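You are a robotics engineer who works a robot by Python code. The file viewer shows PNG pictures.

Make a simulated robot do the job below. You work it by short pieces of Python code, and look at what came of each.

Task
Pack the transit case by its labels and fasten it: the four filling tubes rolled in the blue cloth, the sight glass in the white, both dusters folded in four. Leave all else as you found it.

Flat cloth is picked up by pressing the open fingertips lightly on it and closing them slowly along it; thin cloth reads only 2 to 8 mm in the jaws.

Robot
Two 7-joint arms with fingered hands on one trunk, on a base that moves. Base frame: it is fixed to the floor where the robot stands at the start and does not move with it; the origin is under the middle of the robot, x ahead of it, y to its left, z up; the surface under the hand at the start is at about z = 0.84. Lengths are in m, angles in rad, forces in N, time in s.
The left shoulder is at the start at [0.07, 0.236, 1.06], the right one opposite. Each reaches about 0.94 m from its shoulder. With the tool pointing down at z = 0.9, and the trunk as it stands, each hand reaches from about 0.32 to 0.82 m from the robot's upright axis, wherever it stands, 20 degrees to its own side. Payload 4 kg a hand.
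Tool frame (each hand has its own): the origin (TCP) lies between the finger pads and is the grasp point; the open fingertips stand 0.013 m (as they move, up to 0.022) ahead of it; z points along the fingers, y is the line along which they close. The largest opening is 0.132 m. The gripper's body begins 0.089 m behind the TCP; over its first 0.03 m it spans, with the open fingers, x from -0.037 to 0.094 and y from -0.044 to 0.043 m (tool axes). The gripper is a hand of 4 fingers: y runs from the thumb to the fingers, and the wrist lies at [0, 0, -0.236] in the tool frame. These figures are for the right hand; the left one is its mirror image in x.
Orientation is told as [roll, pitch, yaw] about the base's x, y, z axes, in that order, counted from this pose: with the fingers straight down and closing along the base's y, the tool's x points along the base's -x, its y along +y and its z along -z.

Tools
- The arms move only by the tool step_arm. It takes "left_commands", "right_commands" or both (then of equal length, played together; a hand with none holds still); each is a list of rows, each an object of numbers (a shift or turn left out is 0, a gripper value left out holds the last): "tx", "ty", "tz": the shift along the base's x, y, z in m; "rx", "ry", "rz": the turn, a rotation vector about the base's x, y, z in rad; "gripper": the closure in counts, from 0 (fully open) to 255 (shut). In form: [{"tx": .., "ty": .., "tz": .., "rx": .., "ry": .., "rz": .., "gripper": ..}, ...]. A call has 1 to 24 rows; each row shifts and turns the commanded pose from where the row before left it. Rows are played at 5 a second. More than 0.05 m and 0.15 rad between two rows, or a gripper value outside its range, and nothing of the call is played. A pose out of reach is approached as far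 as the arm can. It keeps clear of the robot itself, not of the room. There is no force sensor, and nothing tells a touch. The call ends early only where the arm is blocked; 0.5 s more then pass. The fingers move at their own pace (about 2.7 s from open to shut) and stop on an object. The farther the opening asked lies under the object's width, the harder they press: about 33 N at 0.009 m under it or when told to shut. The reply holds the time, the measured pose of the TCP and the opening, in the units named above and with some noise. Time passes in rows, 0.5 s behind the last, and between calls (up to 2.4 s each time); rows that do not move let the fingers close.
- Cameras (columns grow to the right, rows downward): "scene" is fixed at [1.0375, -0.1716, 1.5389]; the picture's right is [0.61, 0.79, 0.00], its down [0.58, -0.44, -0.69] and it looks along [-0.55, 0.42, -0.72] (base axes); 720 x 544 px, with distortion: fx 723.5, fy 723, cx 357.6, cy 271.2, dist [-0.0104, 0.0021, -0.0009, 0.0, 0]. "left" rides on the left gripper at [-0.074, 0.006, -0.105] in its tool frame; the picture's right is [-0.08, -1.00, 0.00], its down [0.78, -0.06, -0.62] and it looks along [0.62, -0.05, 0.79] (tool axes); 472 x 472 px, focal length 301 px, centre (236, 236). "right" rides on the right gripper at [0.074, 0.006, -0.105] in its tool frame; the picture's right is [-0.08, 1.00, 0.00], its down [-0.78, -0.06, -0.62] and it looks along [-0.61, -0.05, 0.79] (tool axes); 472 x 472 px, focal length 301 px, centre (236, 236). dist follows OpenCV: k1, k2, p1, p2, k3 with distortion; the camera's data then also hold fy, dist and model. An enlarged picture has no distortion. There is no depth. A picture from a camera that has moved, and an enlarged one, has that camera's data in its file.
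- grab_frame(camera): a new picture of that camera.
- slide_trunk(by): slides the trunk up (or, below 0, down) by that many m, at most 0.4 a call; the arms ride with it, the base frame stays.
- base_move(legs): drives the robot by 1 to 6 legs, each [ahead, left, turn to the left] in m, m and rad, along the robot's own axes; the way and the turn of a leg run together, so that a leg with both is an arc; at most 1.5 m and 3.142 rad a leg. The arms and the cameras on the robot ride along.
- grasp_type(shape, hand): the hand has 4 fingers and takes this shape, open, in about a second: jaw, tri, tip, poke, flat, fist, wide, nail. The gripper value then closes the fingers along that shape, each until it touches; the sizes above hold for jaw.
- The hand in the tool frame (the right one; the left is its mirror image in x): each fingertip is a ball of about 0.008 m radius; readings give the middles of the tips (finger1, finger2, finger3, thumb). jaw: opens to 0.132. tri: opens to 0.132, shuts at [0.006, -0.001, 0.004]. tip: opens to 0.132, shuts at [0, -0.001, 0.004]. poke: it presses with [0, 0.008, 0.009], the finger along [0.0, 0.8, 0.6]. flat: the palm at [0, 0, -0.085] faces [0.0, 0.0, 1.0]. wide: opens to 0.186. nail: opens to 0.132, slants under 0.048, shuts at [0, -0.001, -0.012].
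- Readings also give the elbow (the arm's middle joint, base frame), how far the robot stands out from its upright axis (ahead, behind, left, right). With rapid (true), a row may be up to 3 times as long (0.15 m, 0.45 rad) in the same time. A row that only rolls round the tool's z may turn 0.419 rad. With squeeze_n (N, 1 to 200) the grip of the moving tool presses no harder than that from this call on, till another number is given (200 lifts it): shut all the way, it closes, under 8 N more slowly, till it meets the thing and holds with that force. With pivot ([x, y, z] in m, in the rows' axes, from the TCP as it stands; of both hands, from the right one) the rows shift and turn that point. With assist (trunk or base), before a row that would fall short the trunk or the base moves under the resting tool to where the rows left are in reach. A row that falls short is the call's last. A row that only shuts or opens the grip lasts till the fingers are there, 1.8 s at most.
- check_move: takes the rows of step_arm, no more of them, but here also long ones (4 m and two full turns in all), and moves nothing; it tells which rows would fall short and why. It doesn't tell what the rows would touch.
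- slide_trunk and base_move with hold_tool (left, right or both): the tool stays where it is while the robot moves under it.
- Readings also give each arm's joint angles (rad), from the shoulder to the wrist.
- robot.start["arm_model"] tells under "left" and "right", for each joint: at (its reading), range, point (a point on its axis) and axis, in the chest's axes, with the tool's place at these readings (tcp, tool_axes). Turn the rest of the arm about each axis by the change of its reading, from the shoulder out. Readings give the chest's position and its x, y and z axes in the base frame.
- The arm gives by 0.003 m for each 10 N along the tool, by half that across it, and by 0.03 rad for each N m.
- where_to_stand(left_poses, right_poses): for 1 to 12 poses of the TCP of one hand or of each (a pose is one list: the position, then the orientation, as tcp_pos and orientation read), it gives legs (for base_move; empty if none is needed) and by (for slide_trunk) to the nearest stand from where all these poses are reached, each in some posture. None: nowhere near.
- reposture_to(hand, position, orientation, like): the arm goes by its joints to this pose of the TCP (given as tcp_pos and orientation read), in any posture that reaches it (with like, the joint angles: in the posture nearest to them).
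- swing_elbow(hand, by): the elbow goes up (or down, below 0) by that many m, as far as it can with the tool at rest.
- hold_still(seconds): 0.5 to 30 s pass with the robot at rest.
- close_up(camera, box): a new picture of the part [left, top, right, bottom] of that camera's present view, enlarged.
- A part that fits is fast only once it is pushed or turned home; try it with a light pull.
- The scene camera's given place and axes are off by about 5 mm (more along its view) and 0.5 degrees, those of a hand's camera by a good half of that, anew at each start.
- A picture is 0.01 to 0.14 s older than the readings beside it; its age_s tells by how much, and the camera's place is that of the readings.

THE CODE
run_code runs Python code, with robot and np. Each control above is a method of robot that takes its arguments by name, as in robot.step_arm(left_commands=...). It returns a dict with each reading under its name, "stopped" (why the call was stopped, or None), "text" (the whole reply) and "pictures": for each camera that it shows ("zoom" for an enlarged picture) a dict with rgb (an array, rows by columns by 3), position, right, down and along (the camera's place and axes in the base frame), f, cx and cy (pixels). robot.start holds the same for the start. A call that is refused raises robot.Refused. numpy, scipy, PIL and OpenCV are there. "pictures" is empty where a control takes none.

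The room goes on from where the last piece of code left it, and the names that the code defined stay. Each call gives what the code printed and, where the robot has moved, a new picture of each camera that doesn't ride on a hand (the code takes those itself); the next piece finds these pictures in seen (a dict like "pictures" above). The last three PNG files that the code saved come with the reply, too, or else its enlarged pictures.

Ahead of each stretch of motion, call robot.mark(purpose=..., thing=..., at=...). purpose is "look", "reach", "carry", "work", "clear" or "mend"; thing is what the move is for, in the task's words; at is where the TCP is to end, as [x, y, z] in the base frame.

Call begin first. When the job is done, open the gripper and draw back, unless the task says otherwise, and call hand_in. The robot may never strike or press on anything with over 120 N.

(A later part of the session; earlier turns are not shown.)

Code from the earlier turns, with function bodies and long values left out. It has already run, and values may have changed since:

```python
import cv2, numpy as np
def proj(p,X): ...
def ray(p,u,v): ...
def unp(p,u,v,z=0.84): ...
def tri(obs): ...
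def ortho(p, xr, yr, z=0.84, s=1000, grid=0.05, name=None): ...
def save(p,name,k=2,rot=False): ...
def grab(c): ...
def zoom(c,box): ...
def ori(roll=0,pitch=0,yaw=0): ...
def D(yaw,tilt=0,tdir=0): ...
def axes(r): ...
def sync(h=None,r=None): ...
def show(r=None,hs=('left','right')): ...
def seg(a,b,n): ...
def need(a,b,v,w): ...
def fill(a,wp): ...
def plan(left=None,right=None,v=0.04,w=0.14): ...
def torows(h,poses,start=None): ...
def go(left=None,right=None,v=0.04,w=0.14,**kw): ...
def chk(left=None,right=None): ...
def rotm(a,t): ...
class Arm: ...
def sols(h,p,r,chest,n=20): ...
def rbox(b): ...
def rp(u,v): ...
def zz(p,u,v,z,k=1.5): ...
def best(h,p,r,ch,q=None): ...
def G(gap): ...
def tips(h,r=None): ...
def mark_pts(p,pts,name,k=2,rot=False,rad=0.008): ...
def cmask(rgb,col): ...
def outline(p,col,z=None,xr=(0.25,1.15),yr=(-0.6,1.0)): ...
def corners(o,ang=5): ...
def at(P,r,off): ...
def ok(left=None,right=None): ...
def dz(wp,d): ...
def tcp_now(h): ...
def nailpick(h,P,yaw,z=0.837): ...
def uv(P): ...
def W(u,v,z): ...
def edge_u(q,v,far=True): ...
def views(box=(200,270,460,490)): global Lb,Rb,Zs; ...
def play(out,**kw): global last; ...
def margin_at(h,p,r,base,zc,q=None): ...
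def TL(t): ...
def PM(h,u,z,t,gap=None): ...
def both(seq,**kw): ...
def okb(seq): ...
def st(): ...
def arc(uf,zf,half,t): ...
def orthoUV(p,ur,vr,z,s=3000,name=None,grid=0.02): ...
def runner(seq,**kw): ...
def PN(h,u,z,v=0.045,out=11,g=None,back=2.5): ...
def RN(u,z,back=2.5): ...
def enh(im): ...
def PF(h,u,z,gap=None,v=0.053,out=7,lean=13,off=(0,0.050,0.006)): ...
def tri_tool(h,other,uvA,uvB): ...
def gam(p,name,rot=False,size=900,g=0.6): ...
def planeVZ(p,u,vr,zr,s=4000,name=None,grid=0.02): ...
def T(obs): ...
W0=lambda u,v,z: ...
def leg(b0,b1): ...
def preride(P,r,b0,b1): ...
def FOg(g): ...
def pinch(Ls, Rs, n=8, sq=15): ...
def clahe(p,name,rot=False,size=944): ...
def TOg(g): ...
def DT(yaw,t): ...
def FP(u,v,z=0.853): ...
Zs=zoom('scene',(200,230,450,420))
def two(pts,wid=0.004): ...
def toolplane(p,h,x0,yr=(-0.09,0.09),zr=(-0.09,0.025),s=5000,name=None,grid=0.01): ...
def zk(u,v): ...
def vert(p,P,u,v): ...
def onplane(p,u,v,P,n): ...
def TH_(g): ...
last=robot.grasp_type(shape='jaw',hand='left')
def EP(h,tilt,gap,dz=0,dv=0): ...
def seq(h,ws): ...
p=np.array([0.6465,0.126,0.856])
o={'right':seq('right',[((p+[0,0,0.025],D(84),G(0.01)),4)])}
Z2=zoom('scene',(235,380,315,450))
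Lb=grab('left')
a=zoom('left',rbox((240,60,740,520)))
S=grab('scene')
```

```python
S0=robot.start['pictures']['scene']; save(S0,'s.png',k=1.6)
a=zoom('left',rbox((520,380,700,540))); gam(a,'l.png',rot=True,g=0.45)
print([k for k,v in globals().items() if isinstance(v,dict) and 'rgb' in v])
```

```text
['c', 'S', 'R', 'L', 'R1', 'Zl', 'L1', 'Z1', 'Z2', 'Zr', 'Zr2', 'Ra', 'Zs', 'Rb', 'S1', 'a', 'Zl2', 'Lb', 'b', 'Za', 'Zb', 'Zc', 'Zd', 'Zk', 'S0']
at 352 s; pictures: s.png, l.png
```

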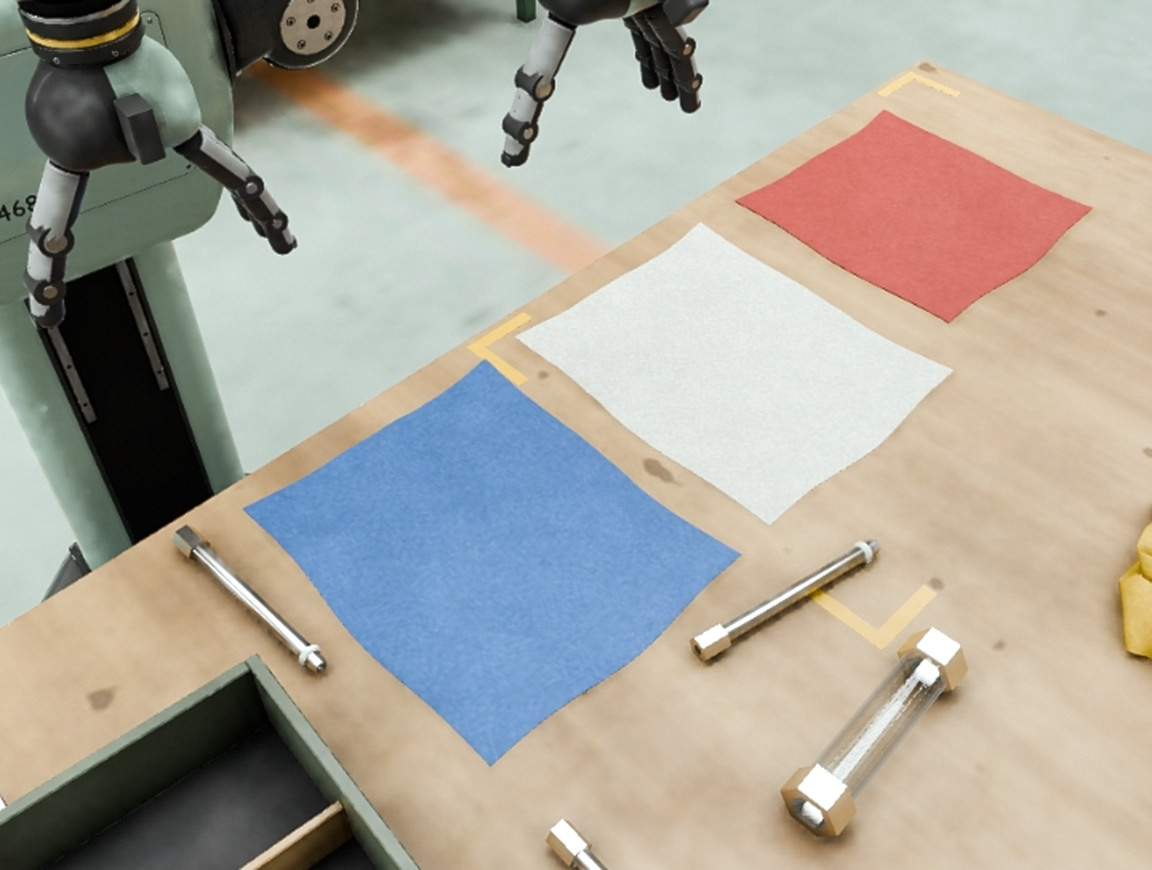

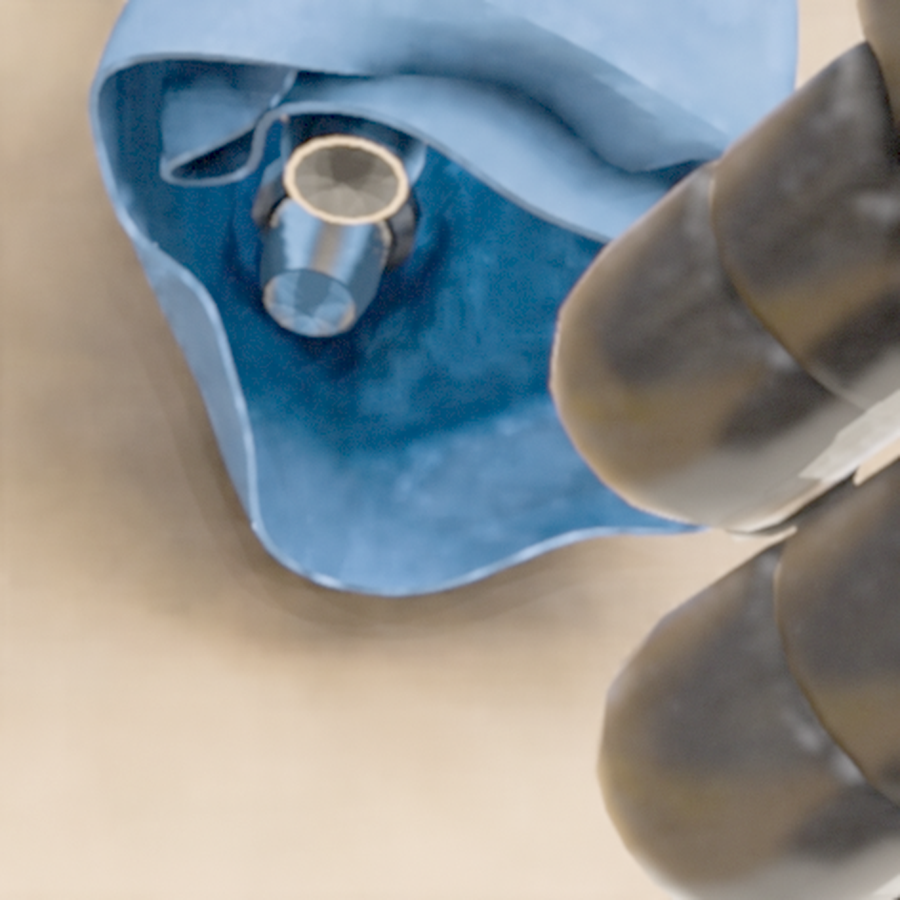

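```python
robot.mark(purpose='mend',thing='filling tube that slid in the blue roll',at=[0.66,0.005,0.862])
o={'right':seq('right',[((np.array([0.655,0.055,0.873]),D(91),G(0.01)),5),((np.array([0.657,0.03,0.865]),D(92.5),G(0.01)),3)])}
play(o,squeeze_n=20); show(hs=['right']); print(tips('right').round(4))
views((130,330,390,540))
a=zoom('left',rbox((440,90,740,390))); gam(a,'l.png',rot=True)
```

```text
t 353.8 stopped None
  right [0.6594 0.0307 0.868 ] [ 0.2 -0.1 92.6] gap 0.0063 err [0.0024 0.0007 0.003 ] q [1.447, 0.187, -2.026, 1.401, -1.077, -0.042, -0.377]
[[0.6502 0.0073 0.8632]
 [0.6483 0.0304 0.864 ]
 [0.6461 0.0537 0.8633]
 [0.6704 0.0319 0.8646]]
at 356 s; pictures: scene, r.png, z.png, l.png
```

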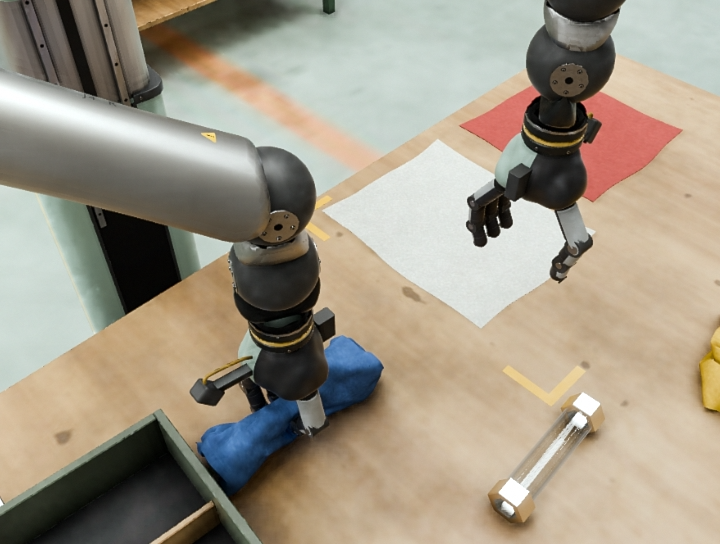

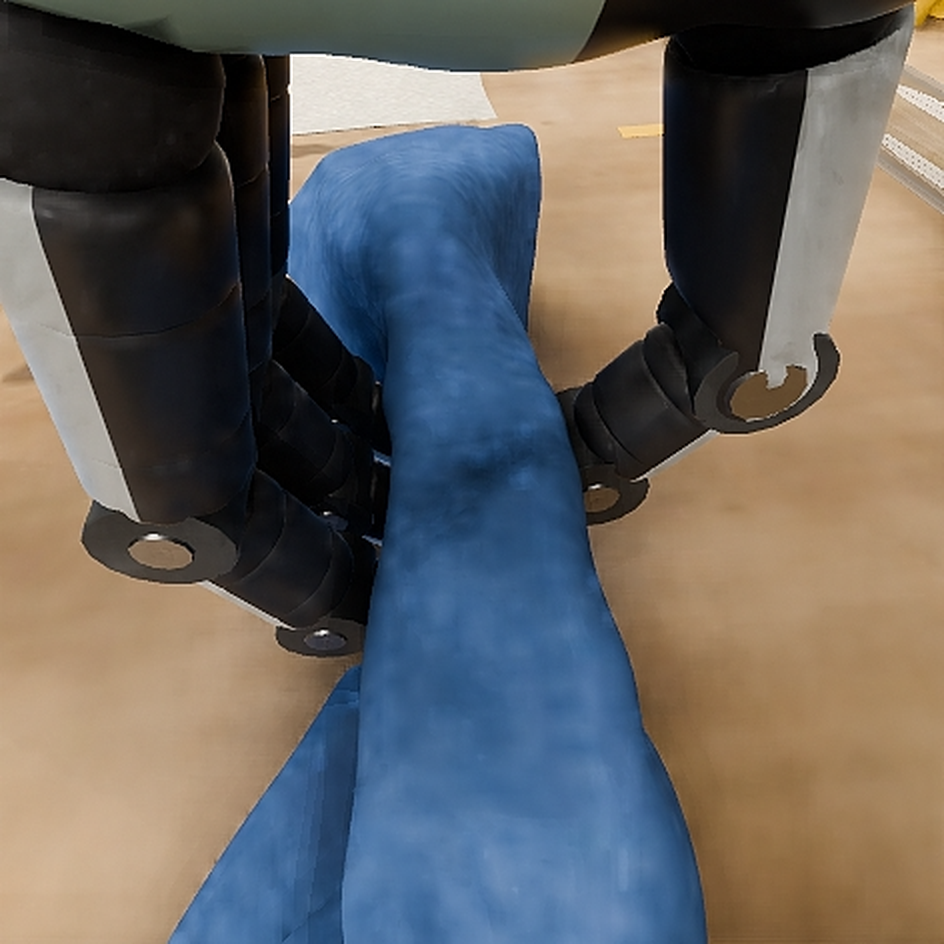

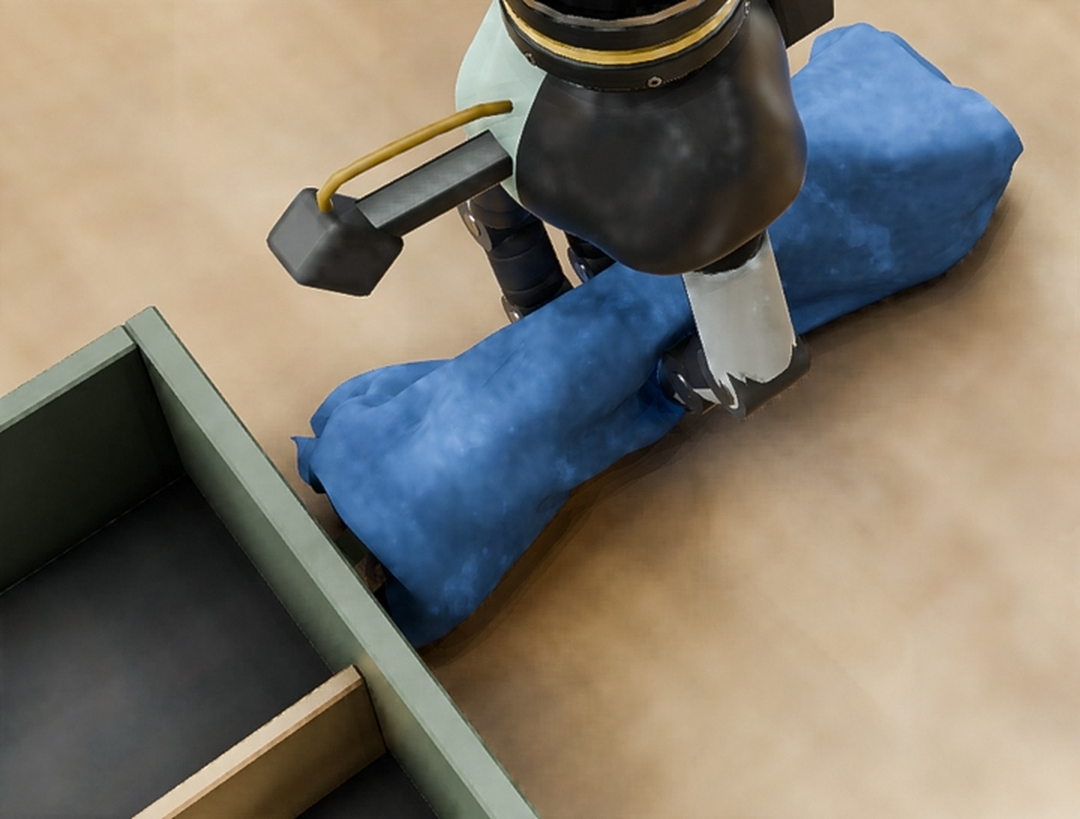

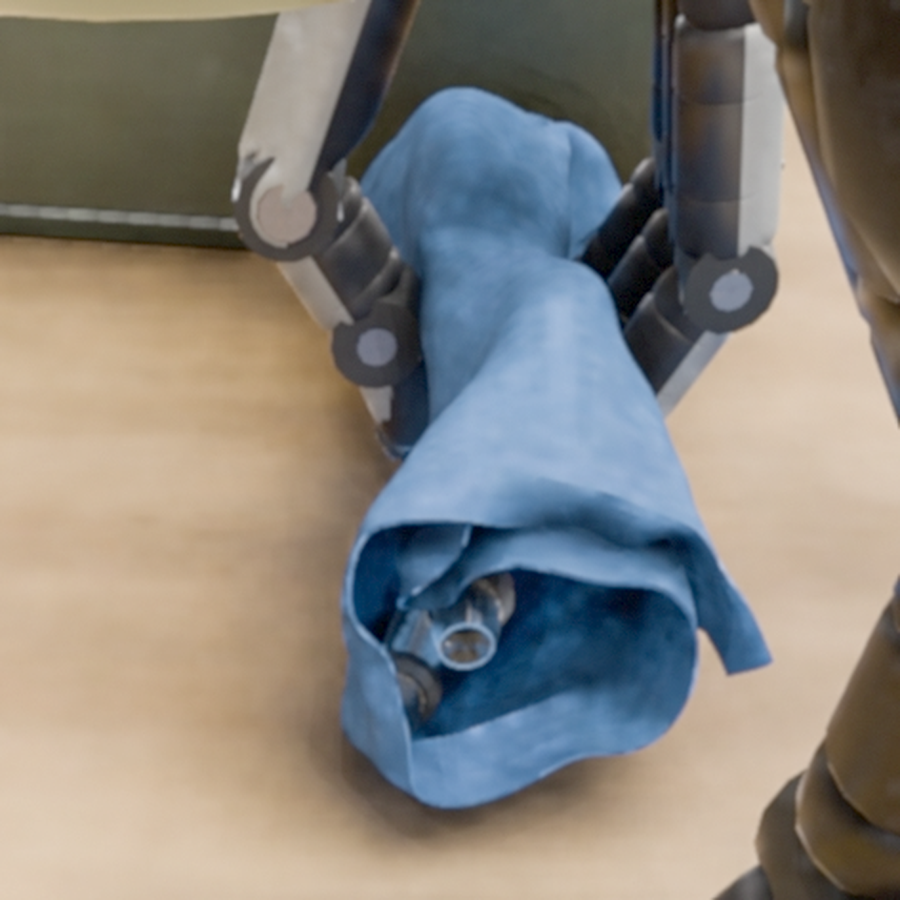

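```python
Z2=zoom('scene',(185,420,265,510)); gam(Z2,'z2.png',g=0.45)
o={'right':seq('right',[((np.array([0.658,0.004,0.864]),D(92.5),G(0.01)),5)])}
play(o,squeeze_n=20); show(hs=['right']); print(tips('right').round(4))
Zs=zoom('scene',(130,330,390,540)); save(Zs,'z.png',k=1.5)
a=zoom('left',rbox((440,90,740,390))); gam(a,'l.png',rot=True)
```

```text
t 357.0 stopped None
  right [0.6604 0.003  0.8669] [ 0.2 -0.1 92.6] gap 0.0062 err [ 0.0024 -0.001   0.0029] q [1.454, 0.25, -2.035, 1.442, -1.065, -0.051, -0.407]
[[ 0.653  -0.0197  0.8626]
 [ 0.6493  0.0027  0.8629]
 [ 0.6471  0.026   0.8622]
 [ 0.6714  0.0042  0.8635]]
at 358 s; pictures: scene, z2.png, z.png, l.png
```

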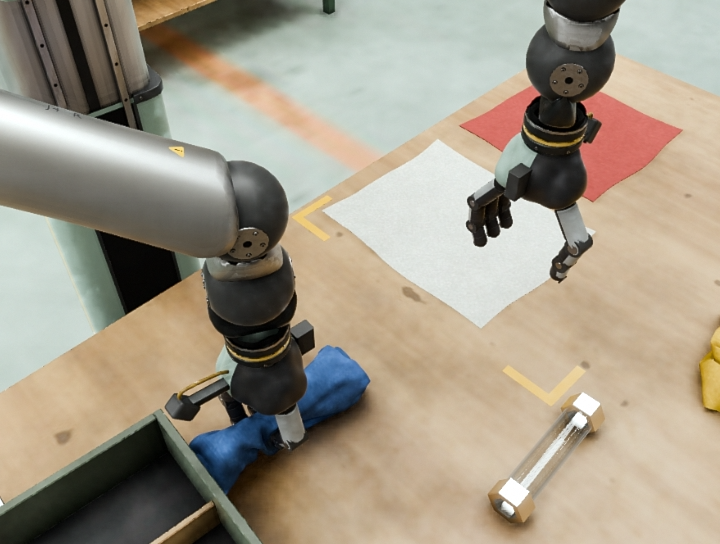

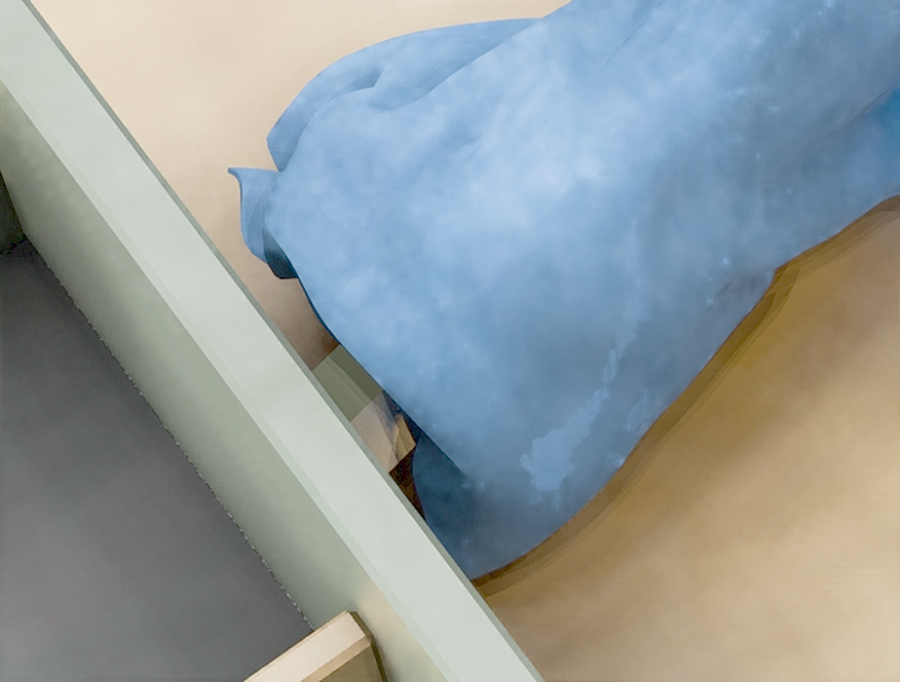

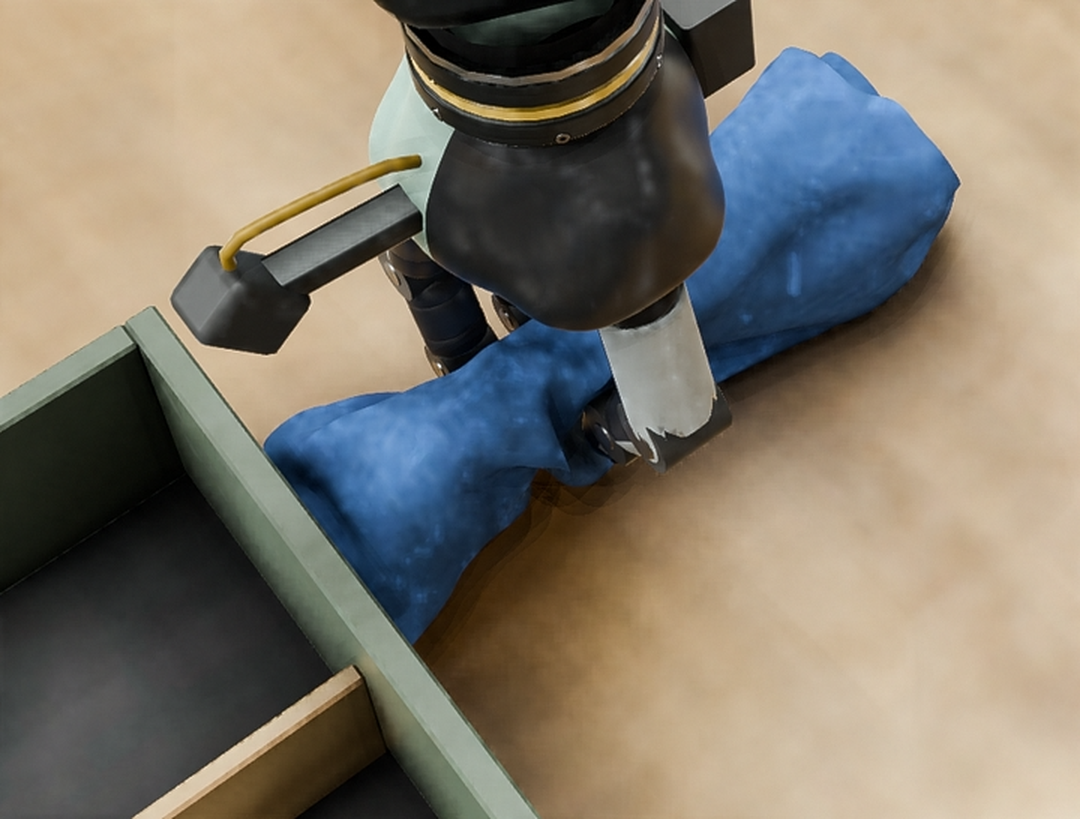

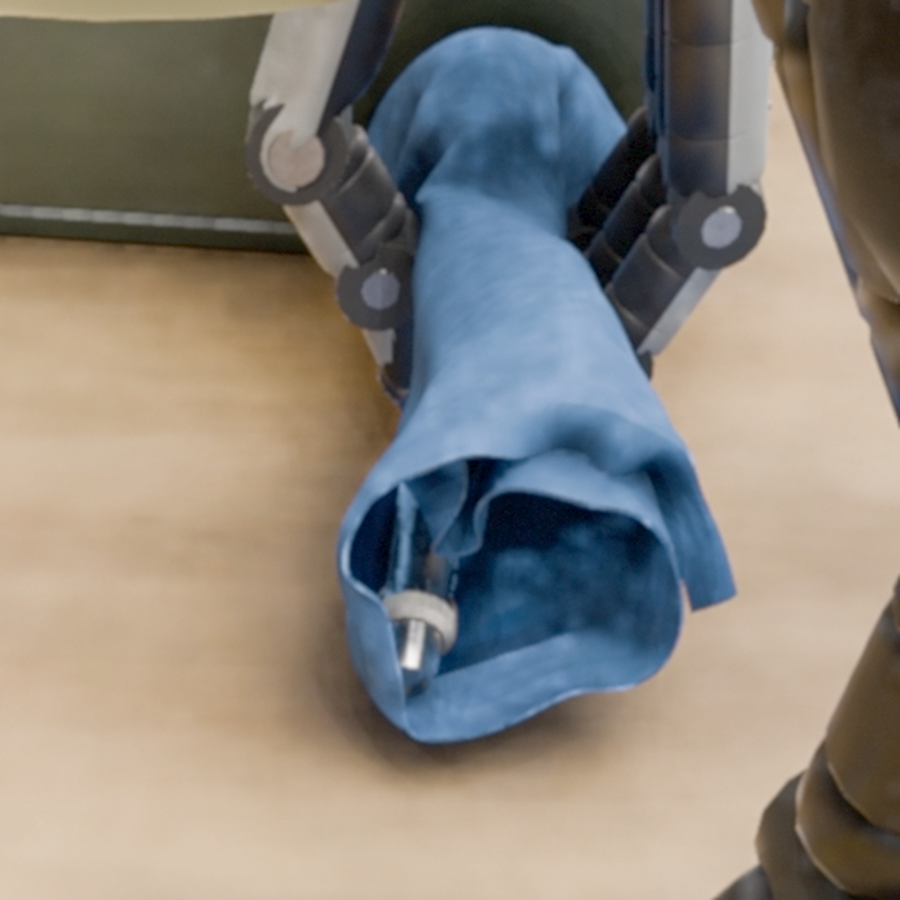

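```python
robot.mark(purpose='carry',thing='blue roll with the four filling tubes',at=[0.66,-0.27,0.89])
o={'right':seq('right',[((np.array([0.658,0.022,0.872]),D(92.5),G(0.01)),3),((np.array([0.658,0.04,0.90]),D(92.5),G(0.01)),4)])}
play(o,squeeze_n=20); show(hs=['right']); print(tips('right').round(4))
Rb=grab('right'); save(Rb,'r.png',rot=True)
Zs=zoom('scene',(130,300,400,520)); save(Zs,'z.png',k=1.5)
a=zoom('left',rbox((440,70,740,370))); gam(a,'l.png',rot=True)
```

```text
t 359.5 stopped None
  right [0.6593 0.0384 0.898 ] [ 0.2  0.1 92.5] gap 0.0048 err [ 0.0013 -0.0016 -0.002 ] q [1.491, 0.19, -1.984, 1.45, -1.134, -0.03, -0.339]
[[0.648  0.0144 0.893 ]
 [0.6474 0.0379 0.8932]
 [0.645  0.0604 0.8917]
 [0.6702 0.0387 0.8935]]
at 361 s; pictures: scene, r.png, z.png, l.png
```

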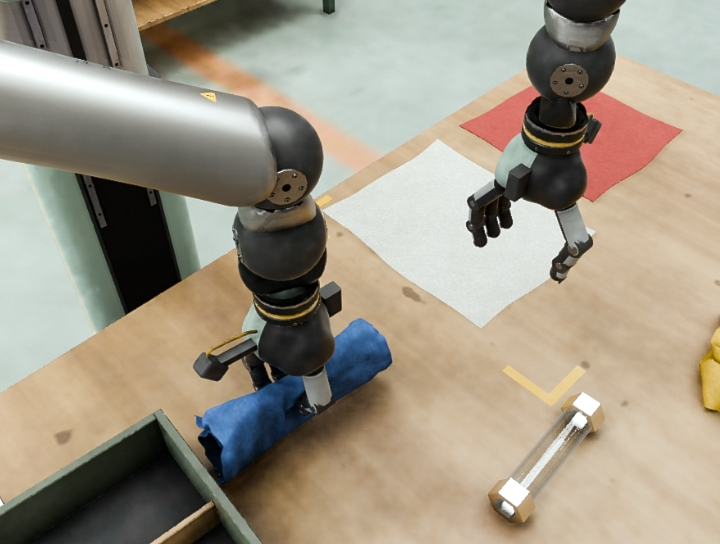

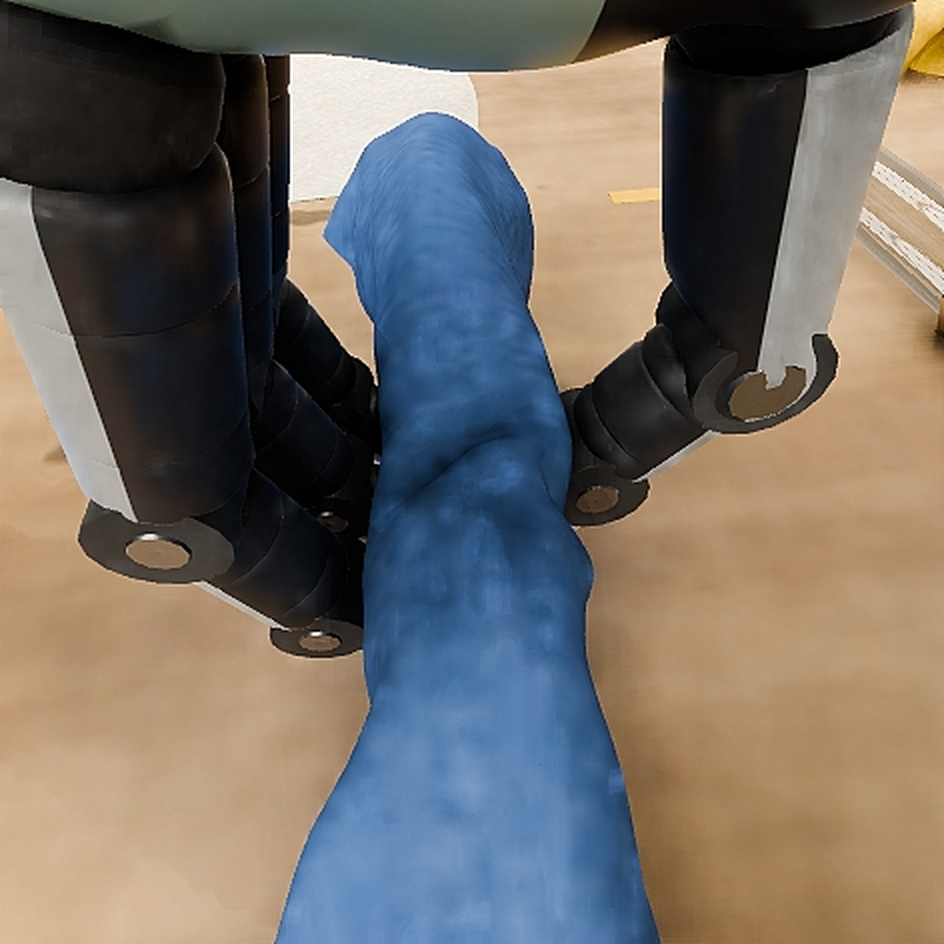

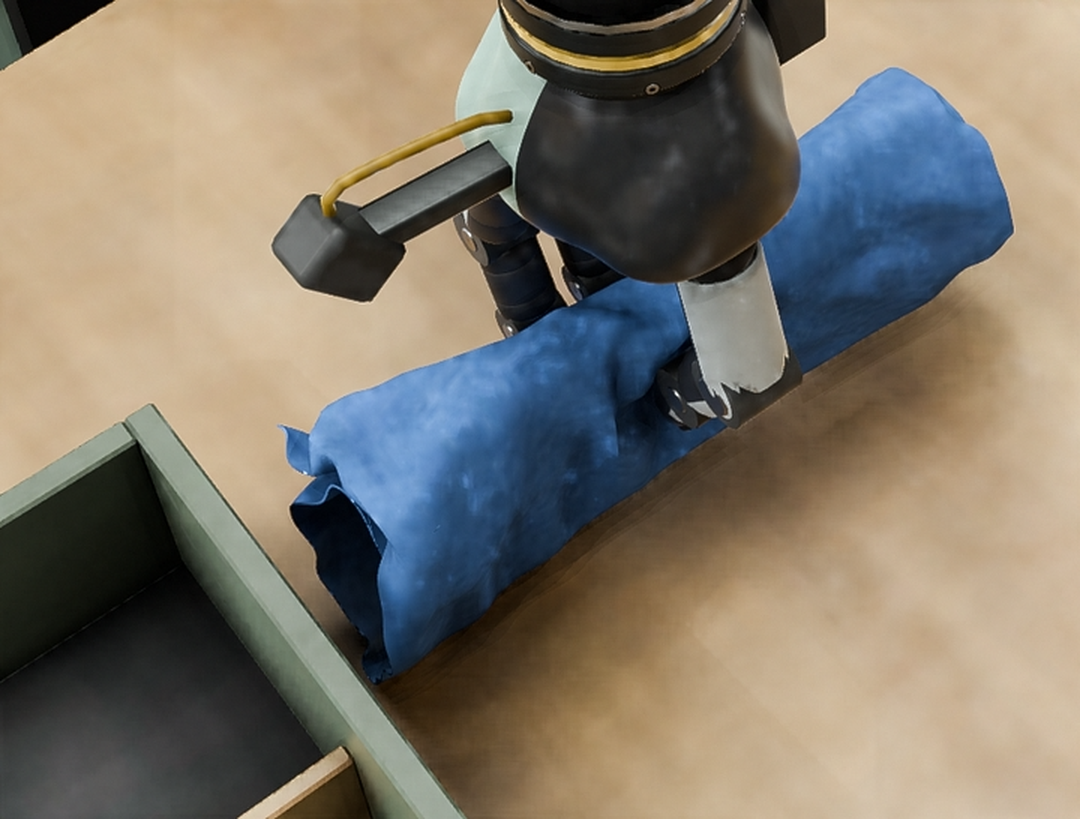

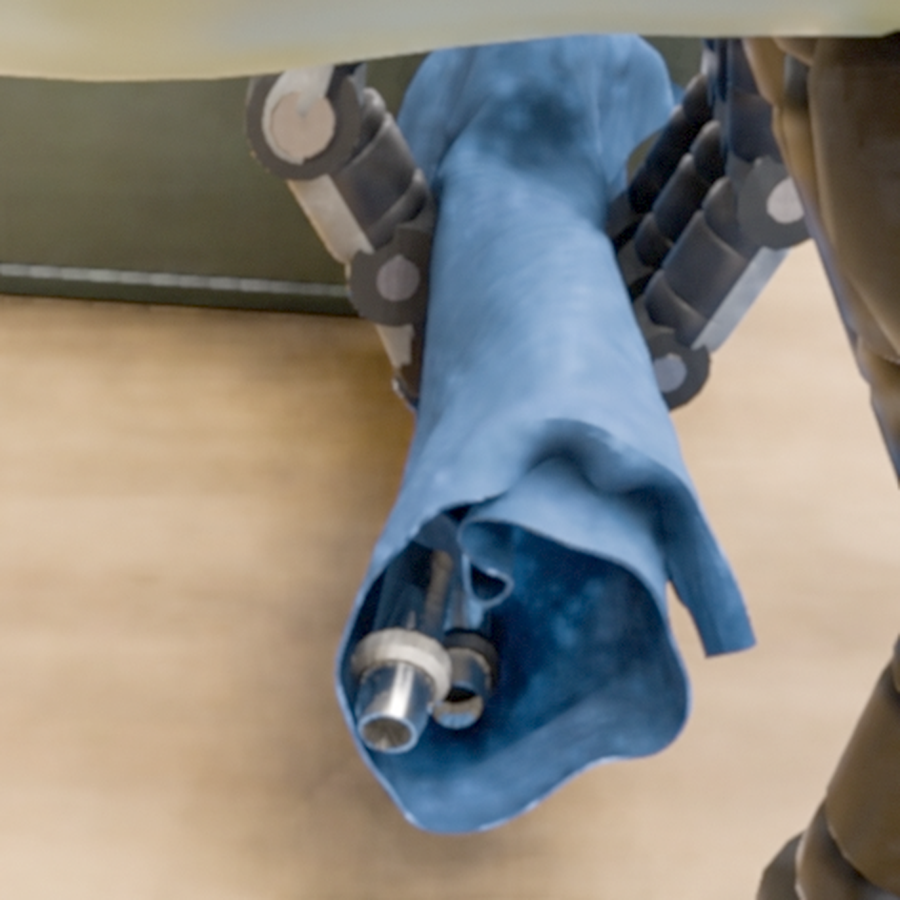

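```python
for z in (0.885,0.895,0.905): print(z, unp(a,(900-388)*a['rgb'].shape[1]/900,(900-733)*a['rgb'].shape[0]/900,z).round(4), unp(a,(900-458)*a['rgb'].shape[1]/900,(900-712)*a['rgb'].shape[0]/900,z).round(4))
print(zz(Zs,1012,232,0.89), zz(Zs,893,70,0.92))
Rw=[(np.array([0.658,0.04,0.93]),D(92.5)),(np.array([0.658,0.03,0.965]),D(92.5)),(np.array([0.658,-0.0,0.98]),D(92.5)),(np.array([0.66,-0.20,0.98]),D(92.5)),(np.array([0.661,-0.235,0.975]),D(92.5))]
print(ok(right=Rw))
go(right=Rw,v=[0.01,0.013,0.016,0.022,0.012]); show(hs=['right'])
Rb=grab('right'); save(Rb,'r.png',rot=True)
Zs=zoom('scene',(0,330,300,544)); save(Zs,'z.png',k=1.5)
Lb=grab('left'); save(Lb,'l.png',rot=True)
```

```text
0.885 [0.6717 0.1534 0.885 ] [0.6604 0.1458 0.885 ]
0.895 [0.6721 0.1669 0.895 ] [0.6615 0.1597 0.895 ]
0.905 [0.6726 0.1804 0.905 ] [0.6625 0.1736 0.905 ]
[0.6807 0.1488 0.89  ] [0.6292 0.1435 0.92  ]
True
t 368.7 stopped None
  right [ 0.6637 -0.2375  0.9723] [ 0.2 -0.1 92.6] gap 0.0049 err [ 0.0027 -0.0025 -0.0027] q [1.709, 0.859, -2.061, 1.719, -1.175, 0.033, -0.766]
at 370 s; pictures: scene, r.png, z.png, l.png
```

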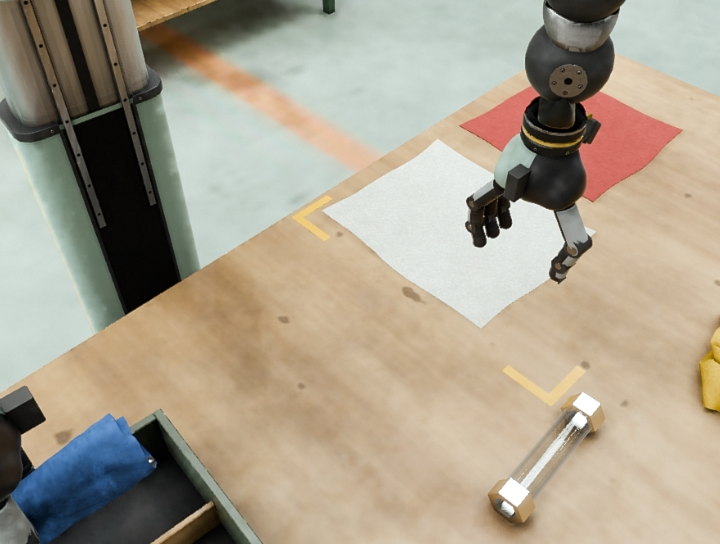

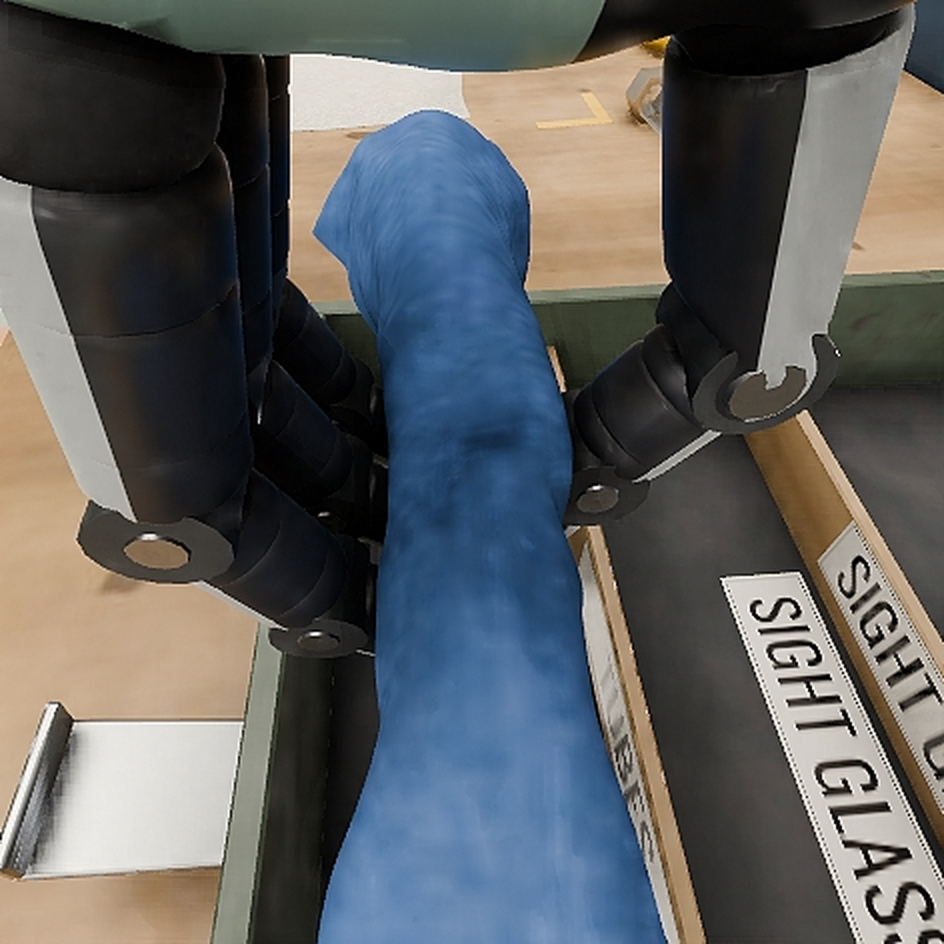

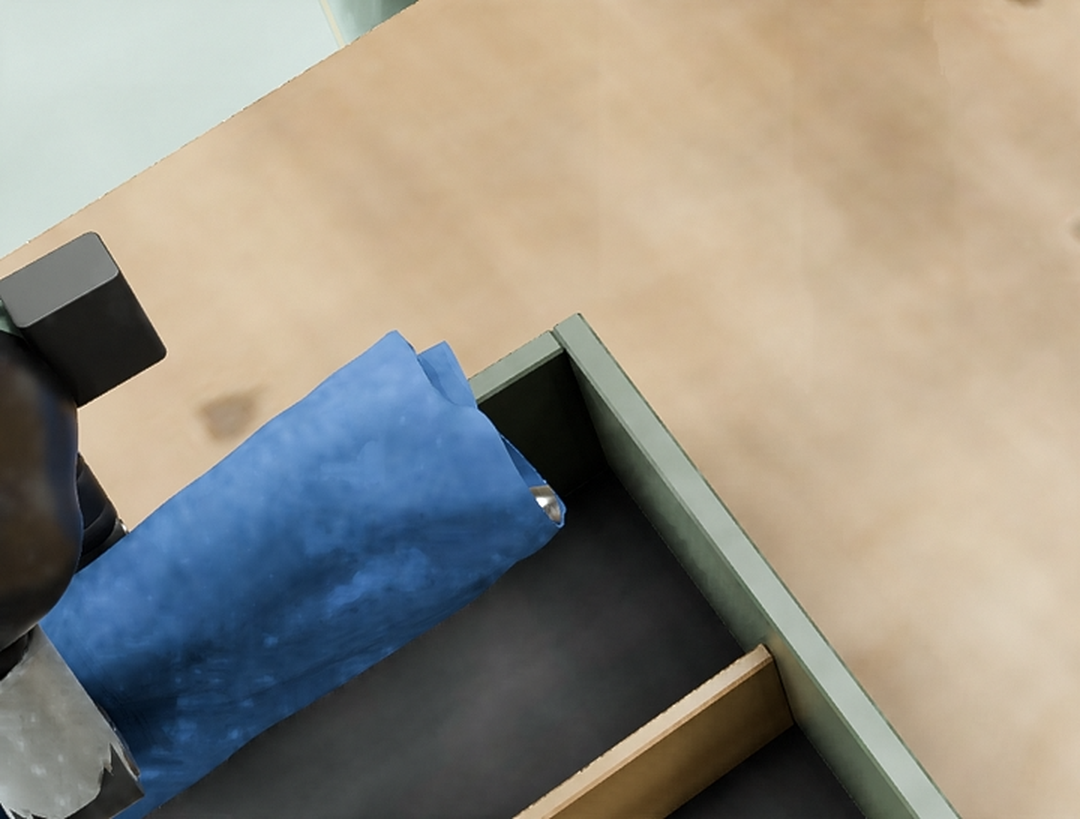

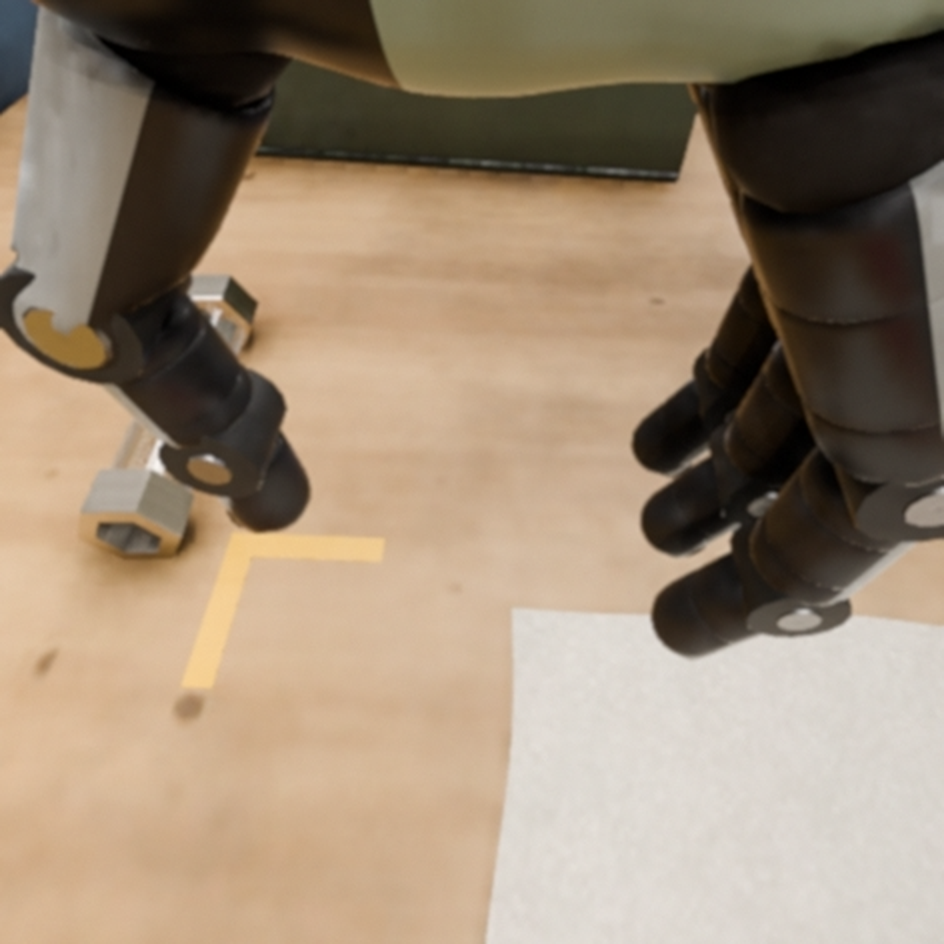

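```python
for nm,(u,v),z in [('rim outer',(222,900),0.913),('rim inner',(256,900),0.913),('rim inner',(280,670),0.913),('div near top',(688,900),0.882),('div far top',(700,900),0.882),('div near',(587,530),0.882),('div far',(601,530),0.882),('div2 near',(792,412),0.882),('div2 far',(805,412),0.882),('div2 near',(935,665),0.882),('leftwall inner top',(600,302),0.913)]:
    print(nm,unp(Rb,*rp(u,v),z).round(4))
print(zz(Zs,566,347,0.913),zz(Zs,752,648,0.882),zz(Zs,773,660,0.882))
toolplane(Rb,'right',0.031,name='r.png'); toolplane(Rb,'right',0.008,name='l.png')
```

```text
rim outer [ 0.6067 -0.3036  0.913 ]
rim inner [ 0.6142 -0.3039  0.913 ]
rim inner [ 0.6111 -0.2522  0.913 ]
div near top [ 0.7189 -0.3059  0.882 ]
div far top [ 0.722 -0.306  0.882]
div near [ 0.7098 -0.1904  0.882 ]
div far [ 0.7151 -0.1906  0.882 ]
div2 near [ 0.8101 -0.132   0.882 ]
div2 far [ 0.8159 -0.1322  0.882 ]
div2 near [ 0.8156 -0.2464  0.882 ]
leftwall inner top [ 0.726  -0.0914  0.913 ]
[ 0.6036 -0.0933  0.913 ] [ 0.6975 -0.0923  0.882 ] [ 0.7039 -0.0895  0.882 ]
at 370 s; pictures: r.png, l.png
```

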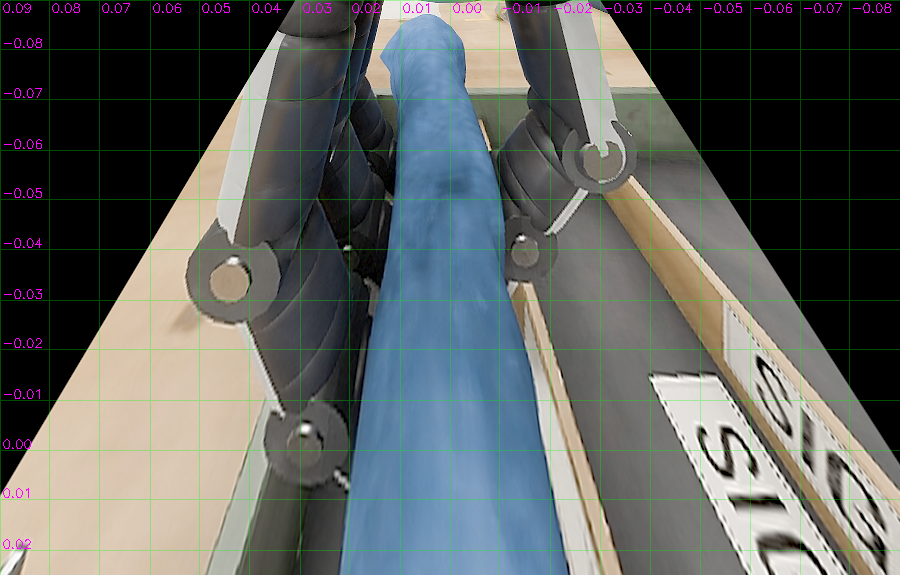

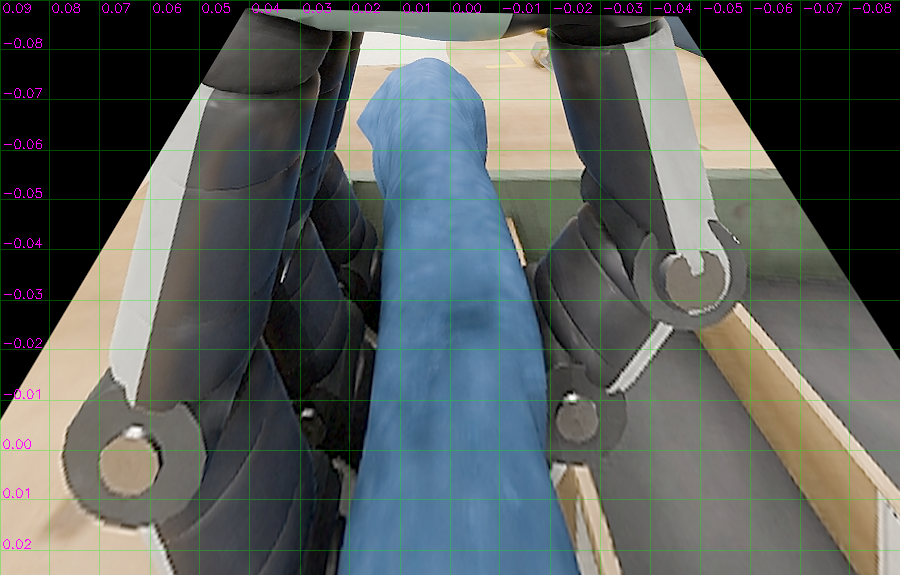

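```python
for z in (0.93,0.945,0.96): print(zz(Zs,555,512,z).round(4))
Rw=[(np.array([0.662,-0.235,0.935]),D(92.5)),(np.array([0.662,-0.228,0.895]),D(92.5))]
go(right=Rw,v=[0.012,0.008]); show(hs=['right'])
Rb=grab('right'); save(Rb,'r.png',rot=True)
Zs=zoom('scene',(20,380,240,544)); save(Zs,'z.png',k=1.5)
```

```text
[ 0.6586 -0.1202  0.93  ]
[ 0.668  -0.1214  0.945 ]
[ 0.6773 -0.1227  0.96  ]
t 375.0 stopped None
  right [ 0.665  -0.2298  0.892 ] [ 0.2 -0.1 92.6] gap 0.0049 err [ 0.003  -0.0018 -0.003 ] q [1.557, 0.78, -2.11, 1.599, -1.021, -0.026, -0.796]
at 376 s; pictures: scene, r.png, z.png
```

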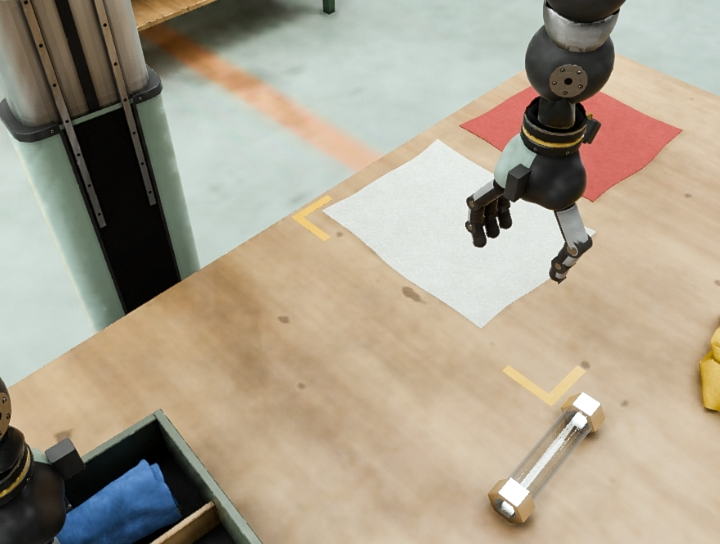

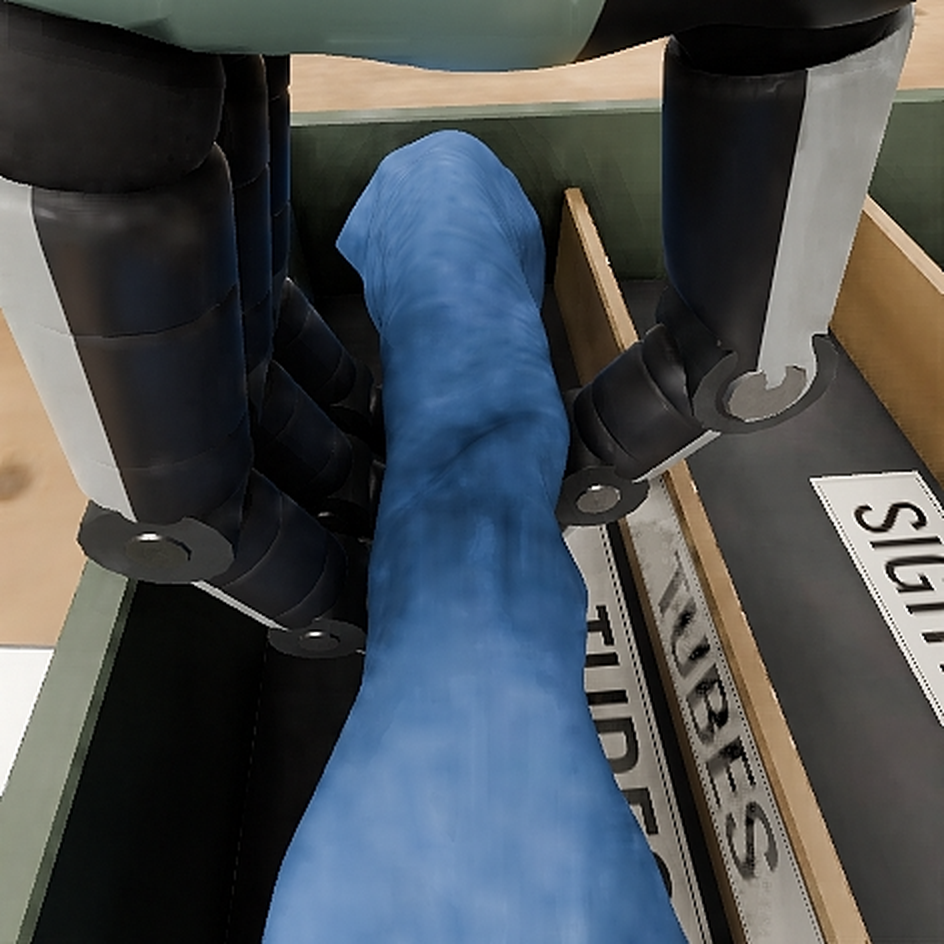

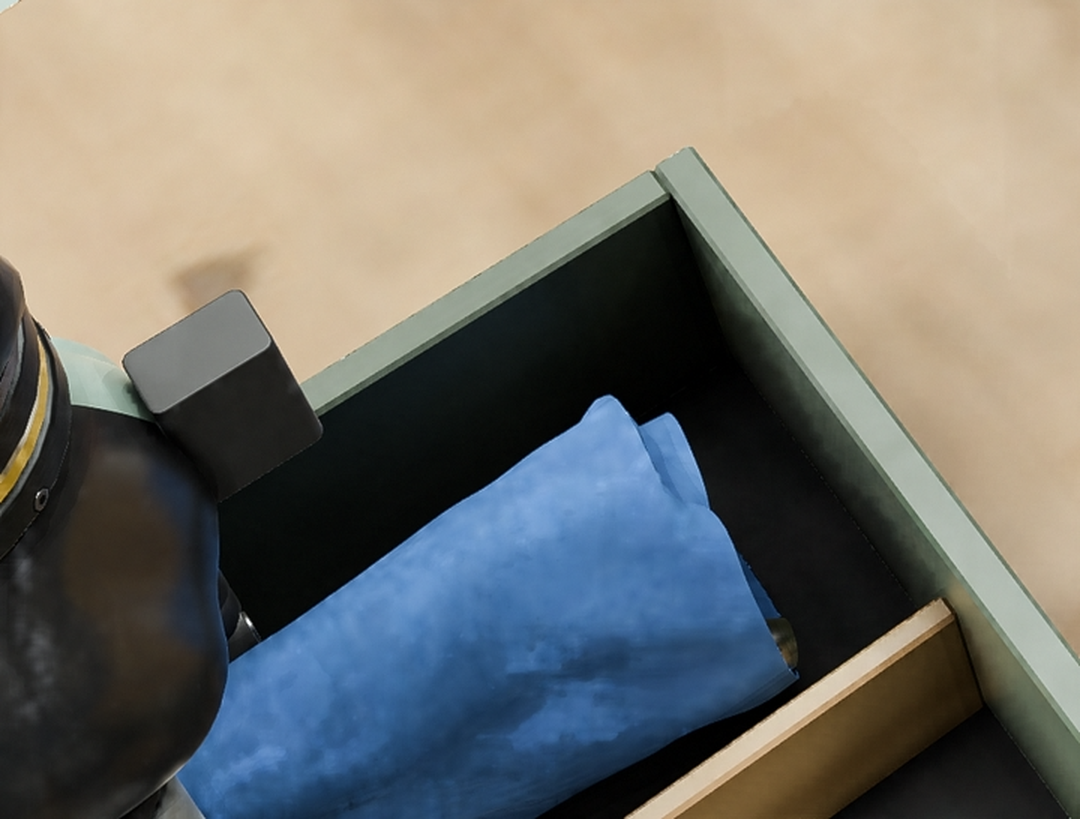

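```python
robot.mark(purpose='mend',thing='filling tube that slid in the blue roll',at=[0.663,-0.187,0.892])
go(right=[(np.array([0.661,-0.205,0.895]),D(92.5)),(np.array([0.660,-0.184,0.895]),D(92.5))],v=[0.012,0.006]); show(hs=['right'])
Z1=zoom('scene',(60,380,260,544)); gam(Z1,'l.png')
robot.mark(purpose='carry',thing='blue roll with the four filling tubes',at=[0.666,-0.245,0.884])
go(right=[(np.array([0.662,-0.225,0.895]),D(92.5)),(np.array([0.6635,-0.245,0.888]),D(92.5))],v=[0.012,0.008]); show(hs=['right'])
Rb=grab('right'); save(Rb,'r.png',rot=True)
Zs=zoom('scene',(20,380,240,544)); save(Zs,'z.png',k=1.5)
```

```text
t 377.5 stopped None
  right [ 0.6624 -0.1854  0.8933] [ 0.2 -0.1 92.5] gap 0.0049 err [ 0.0024 -0.0014 -0.0017] q [1.536, 0.705, -2.073, 1.621, -1.045, -0.051, -0.702]
t 379.3 stopped None
  right [ 0.6661 -0.2488  0.886 ] [ 0.2 -0.2 92.6] gap 0.0049 err [ 0.0026 -0.0038 -0.002 ] q [1.538, 0.81, -2.1, 1.571, -1.016, -0.023, -0.85]
at 379 s; pictures: scene, l.png, r.png, z.png
```

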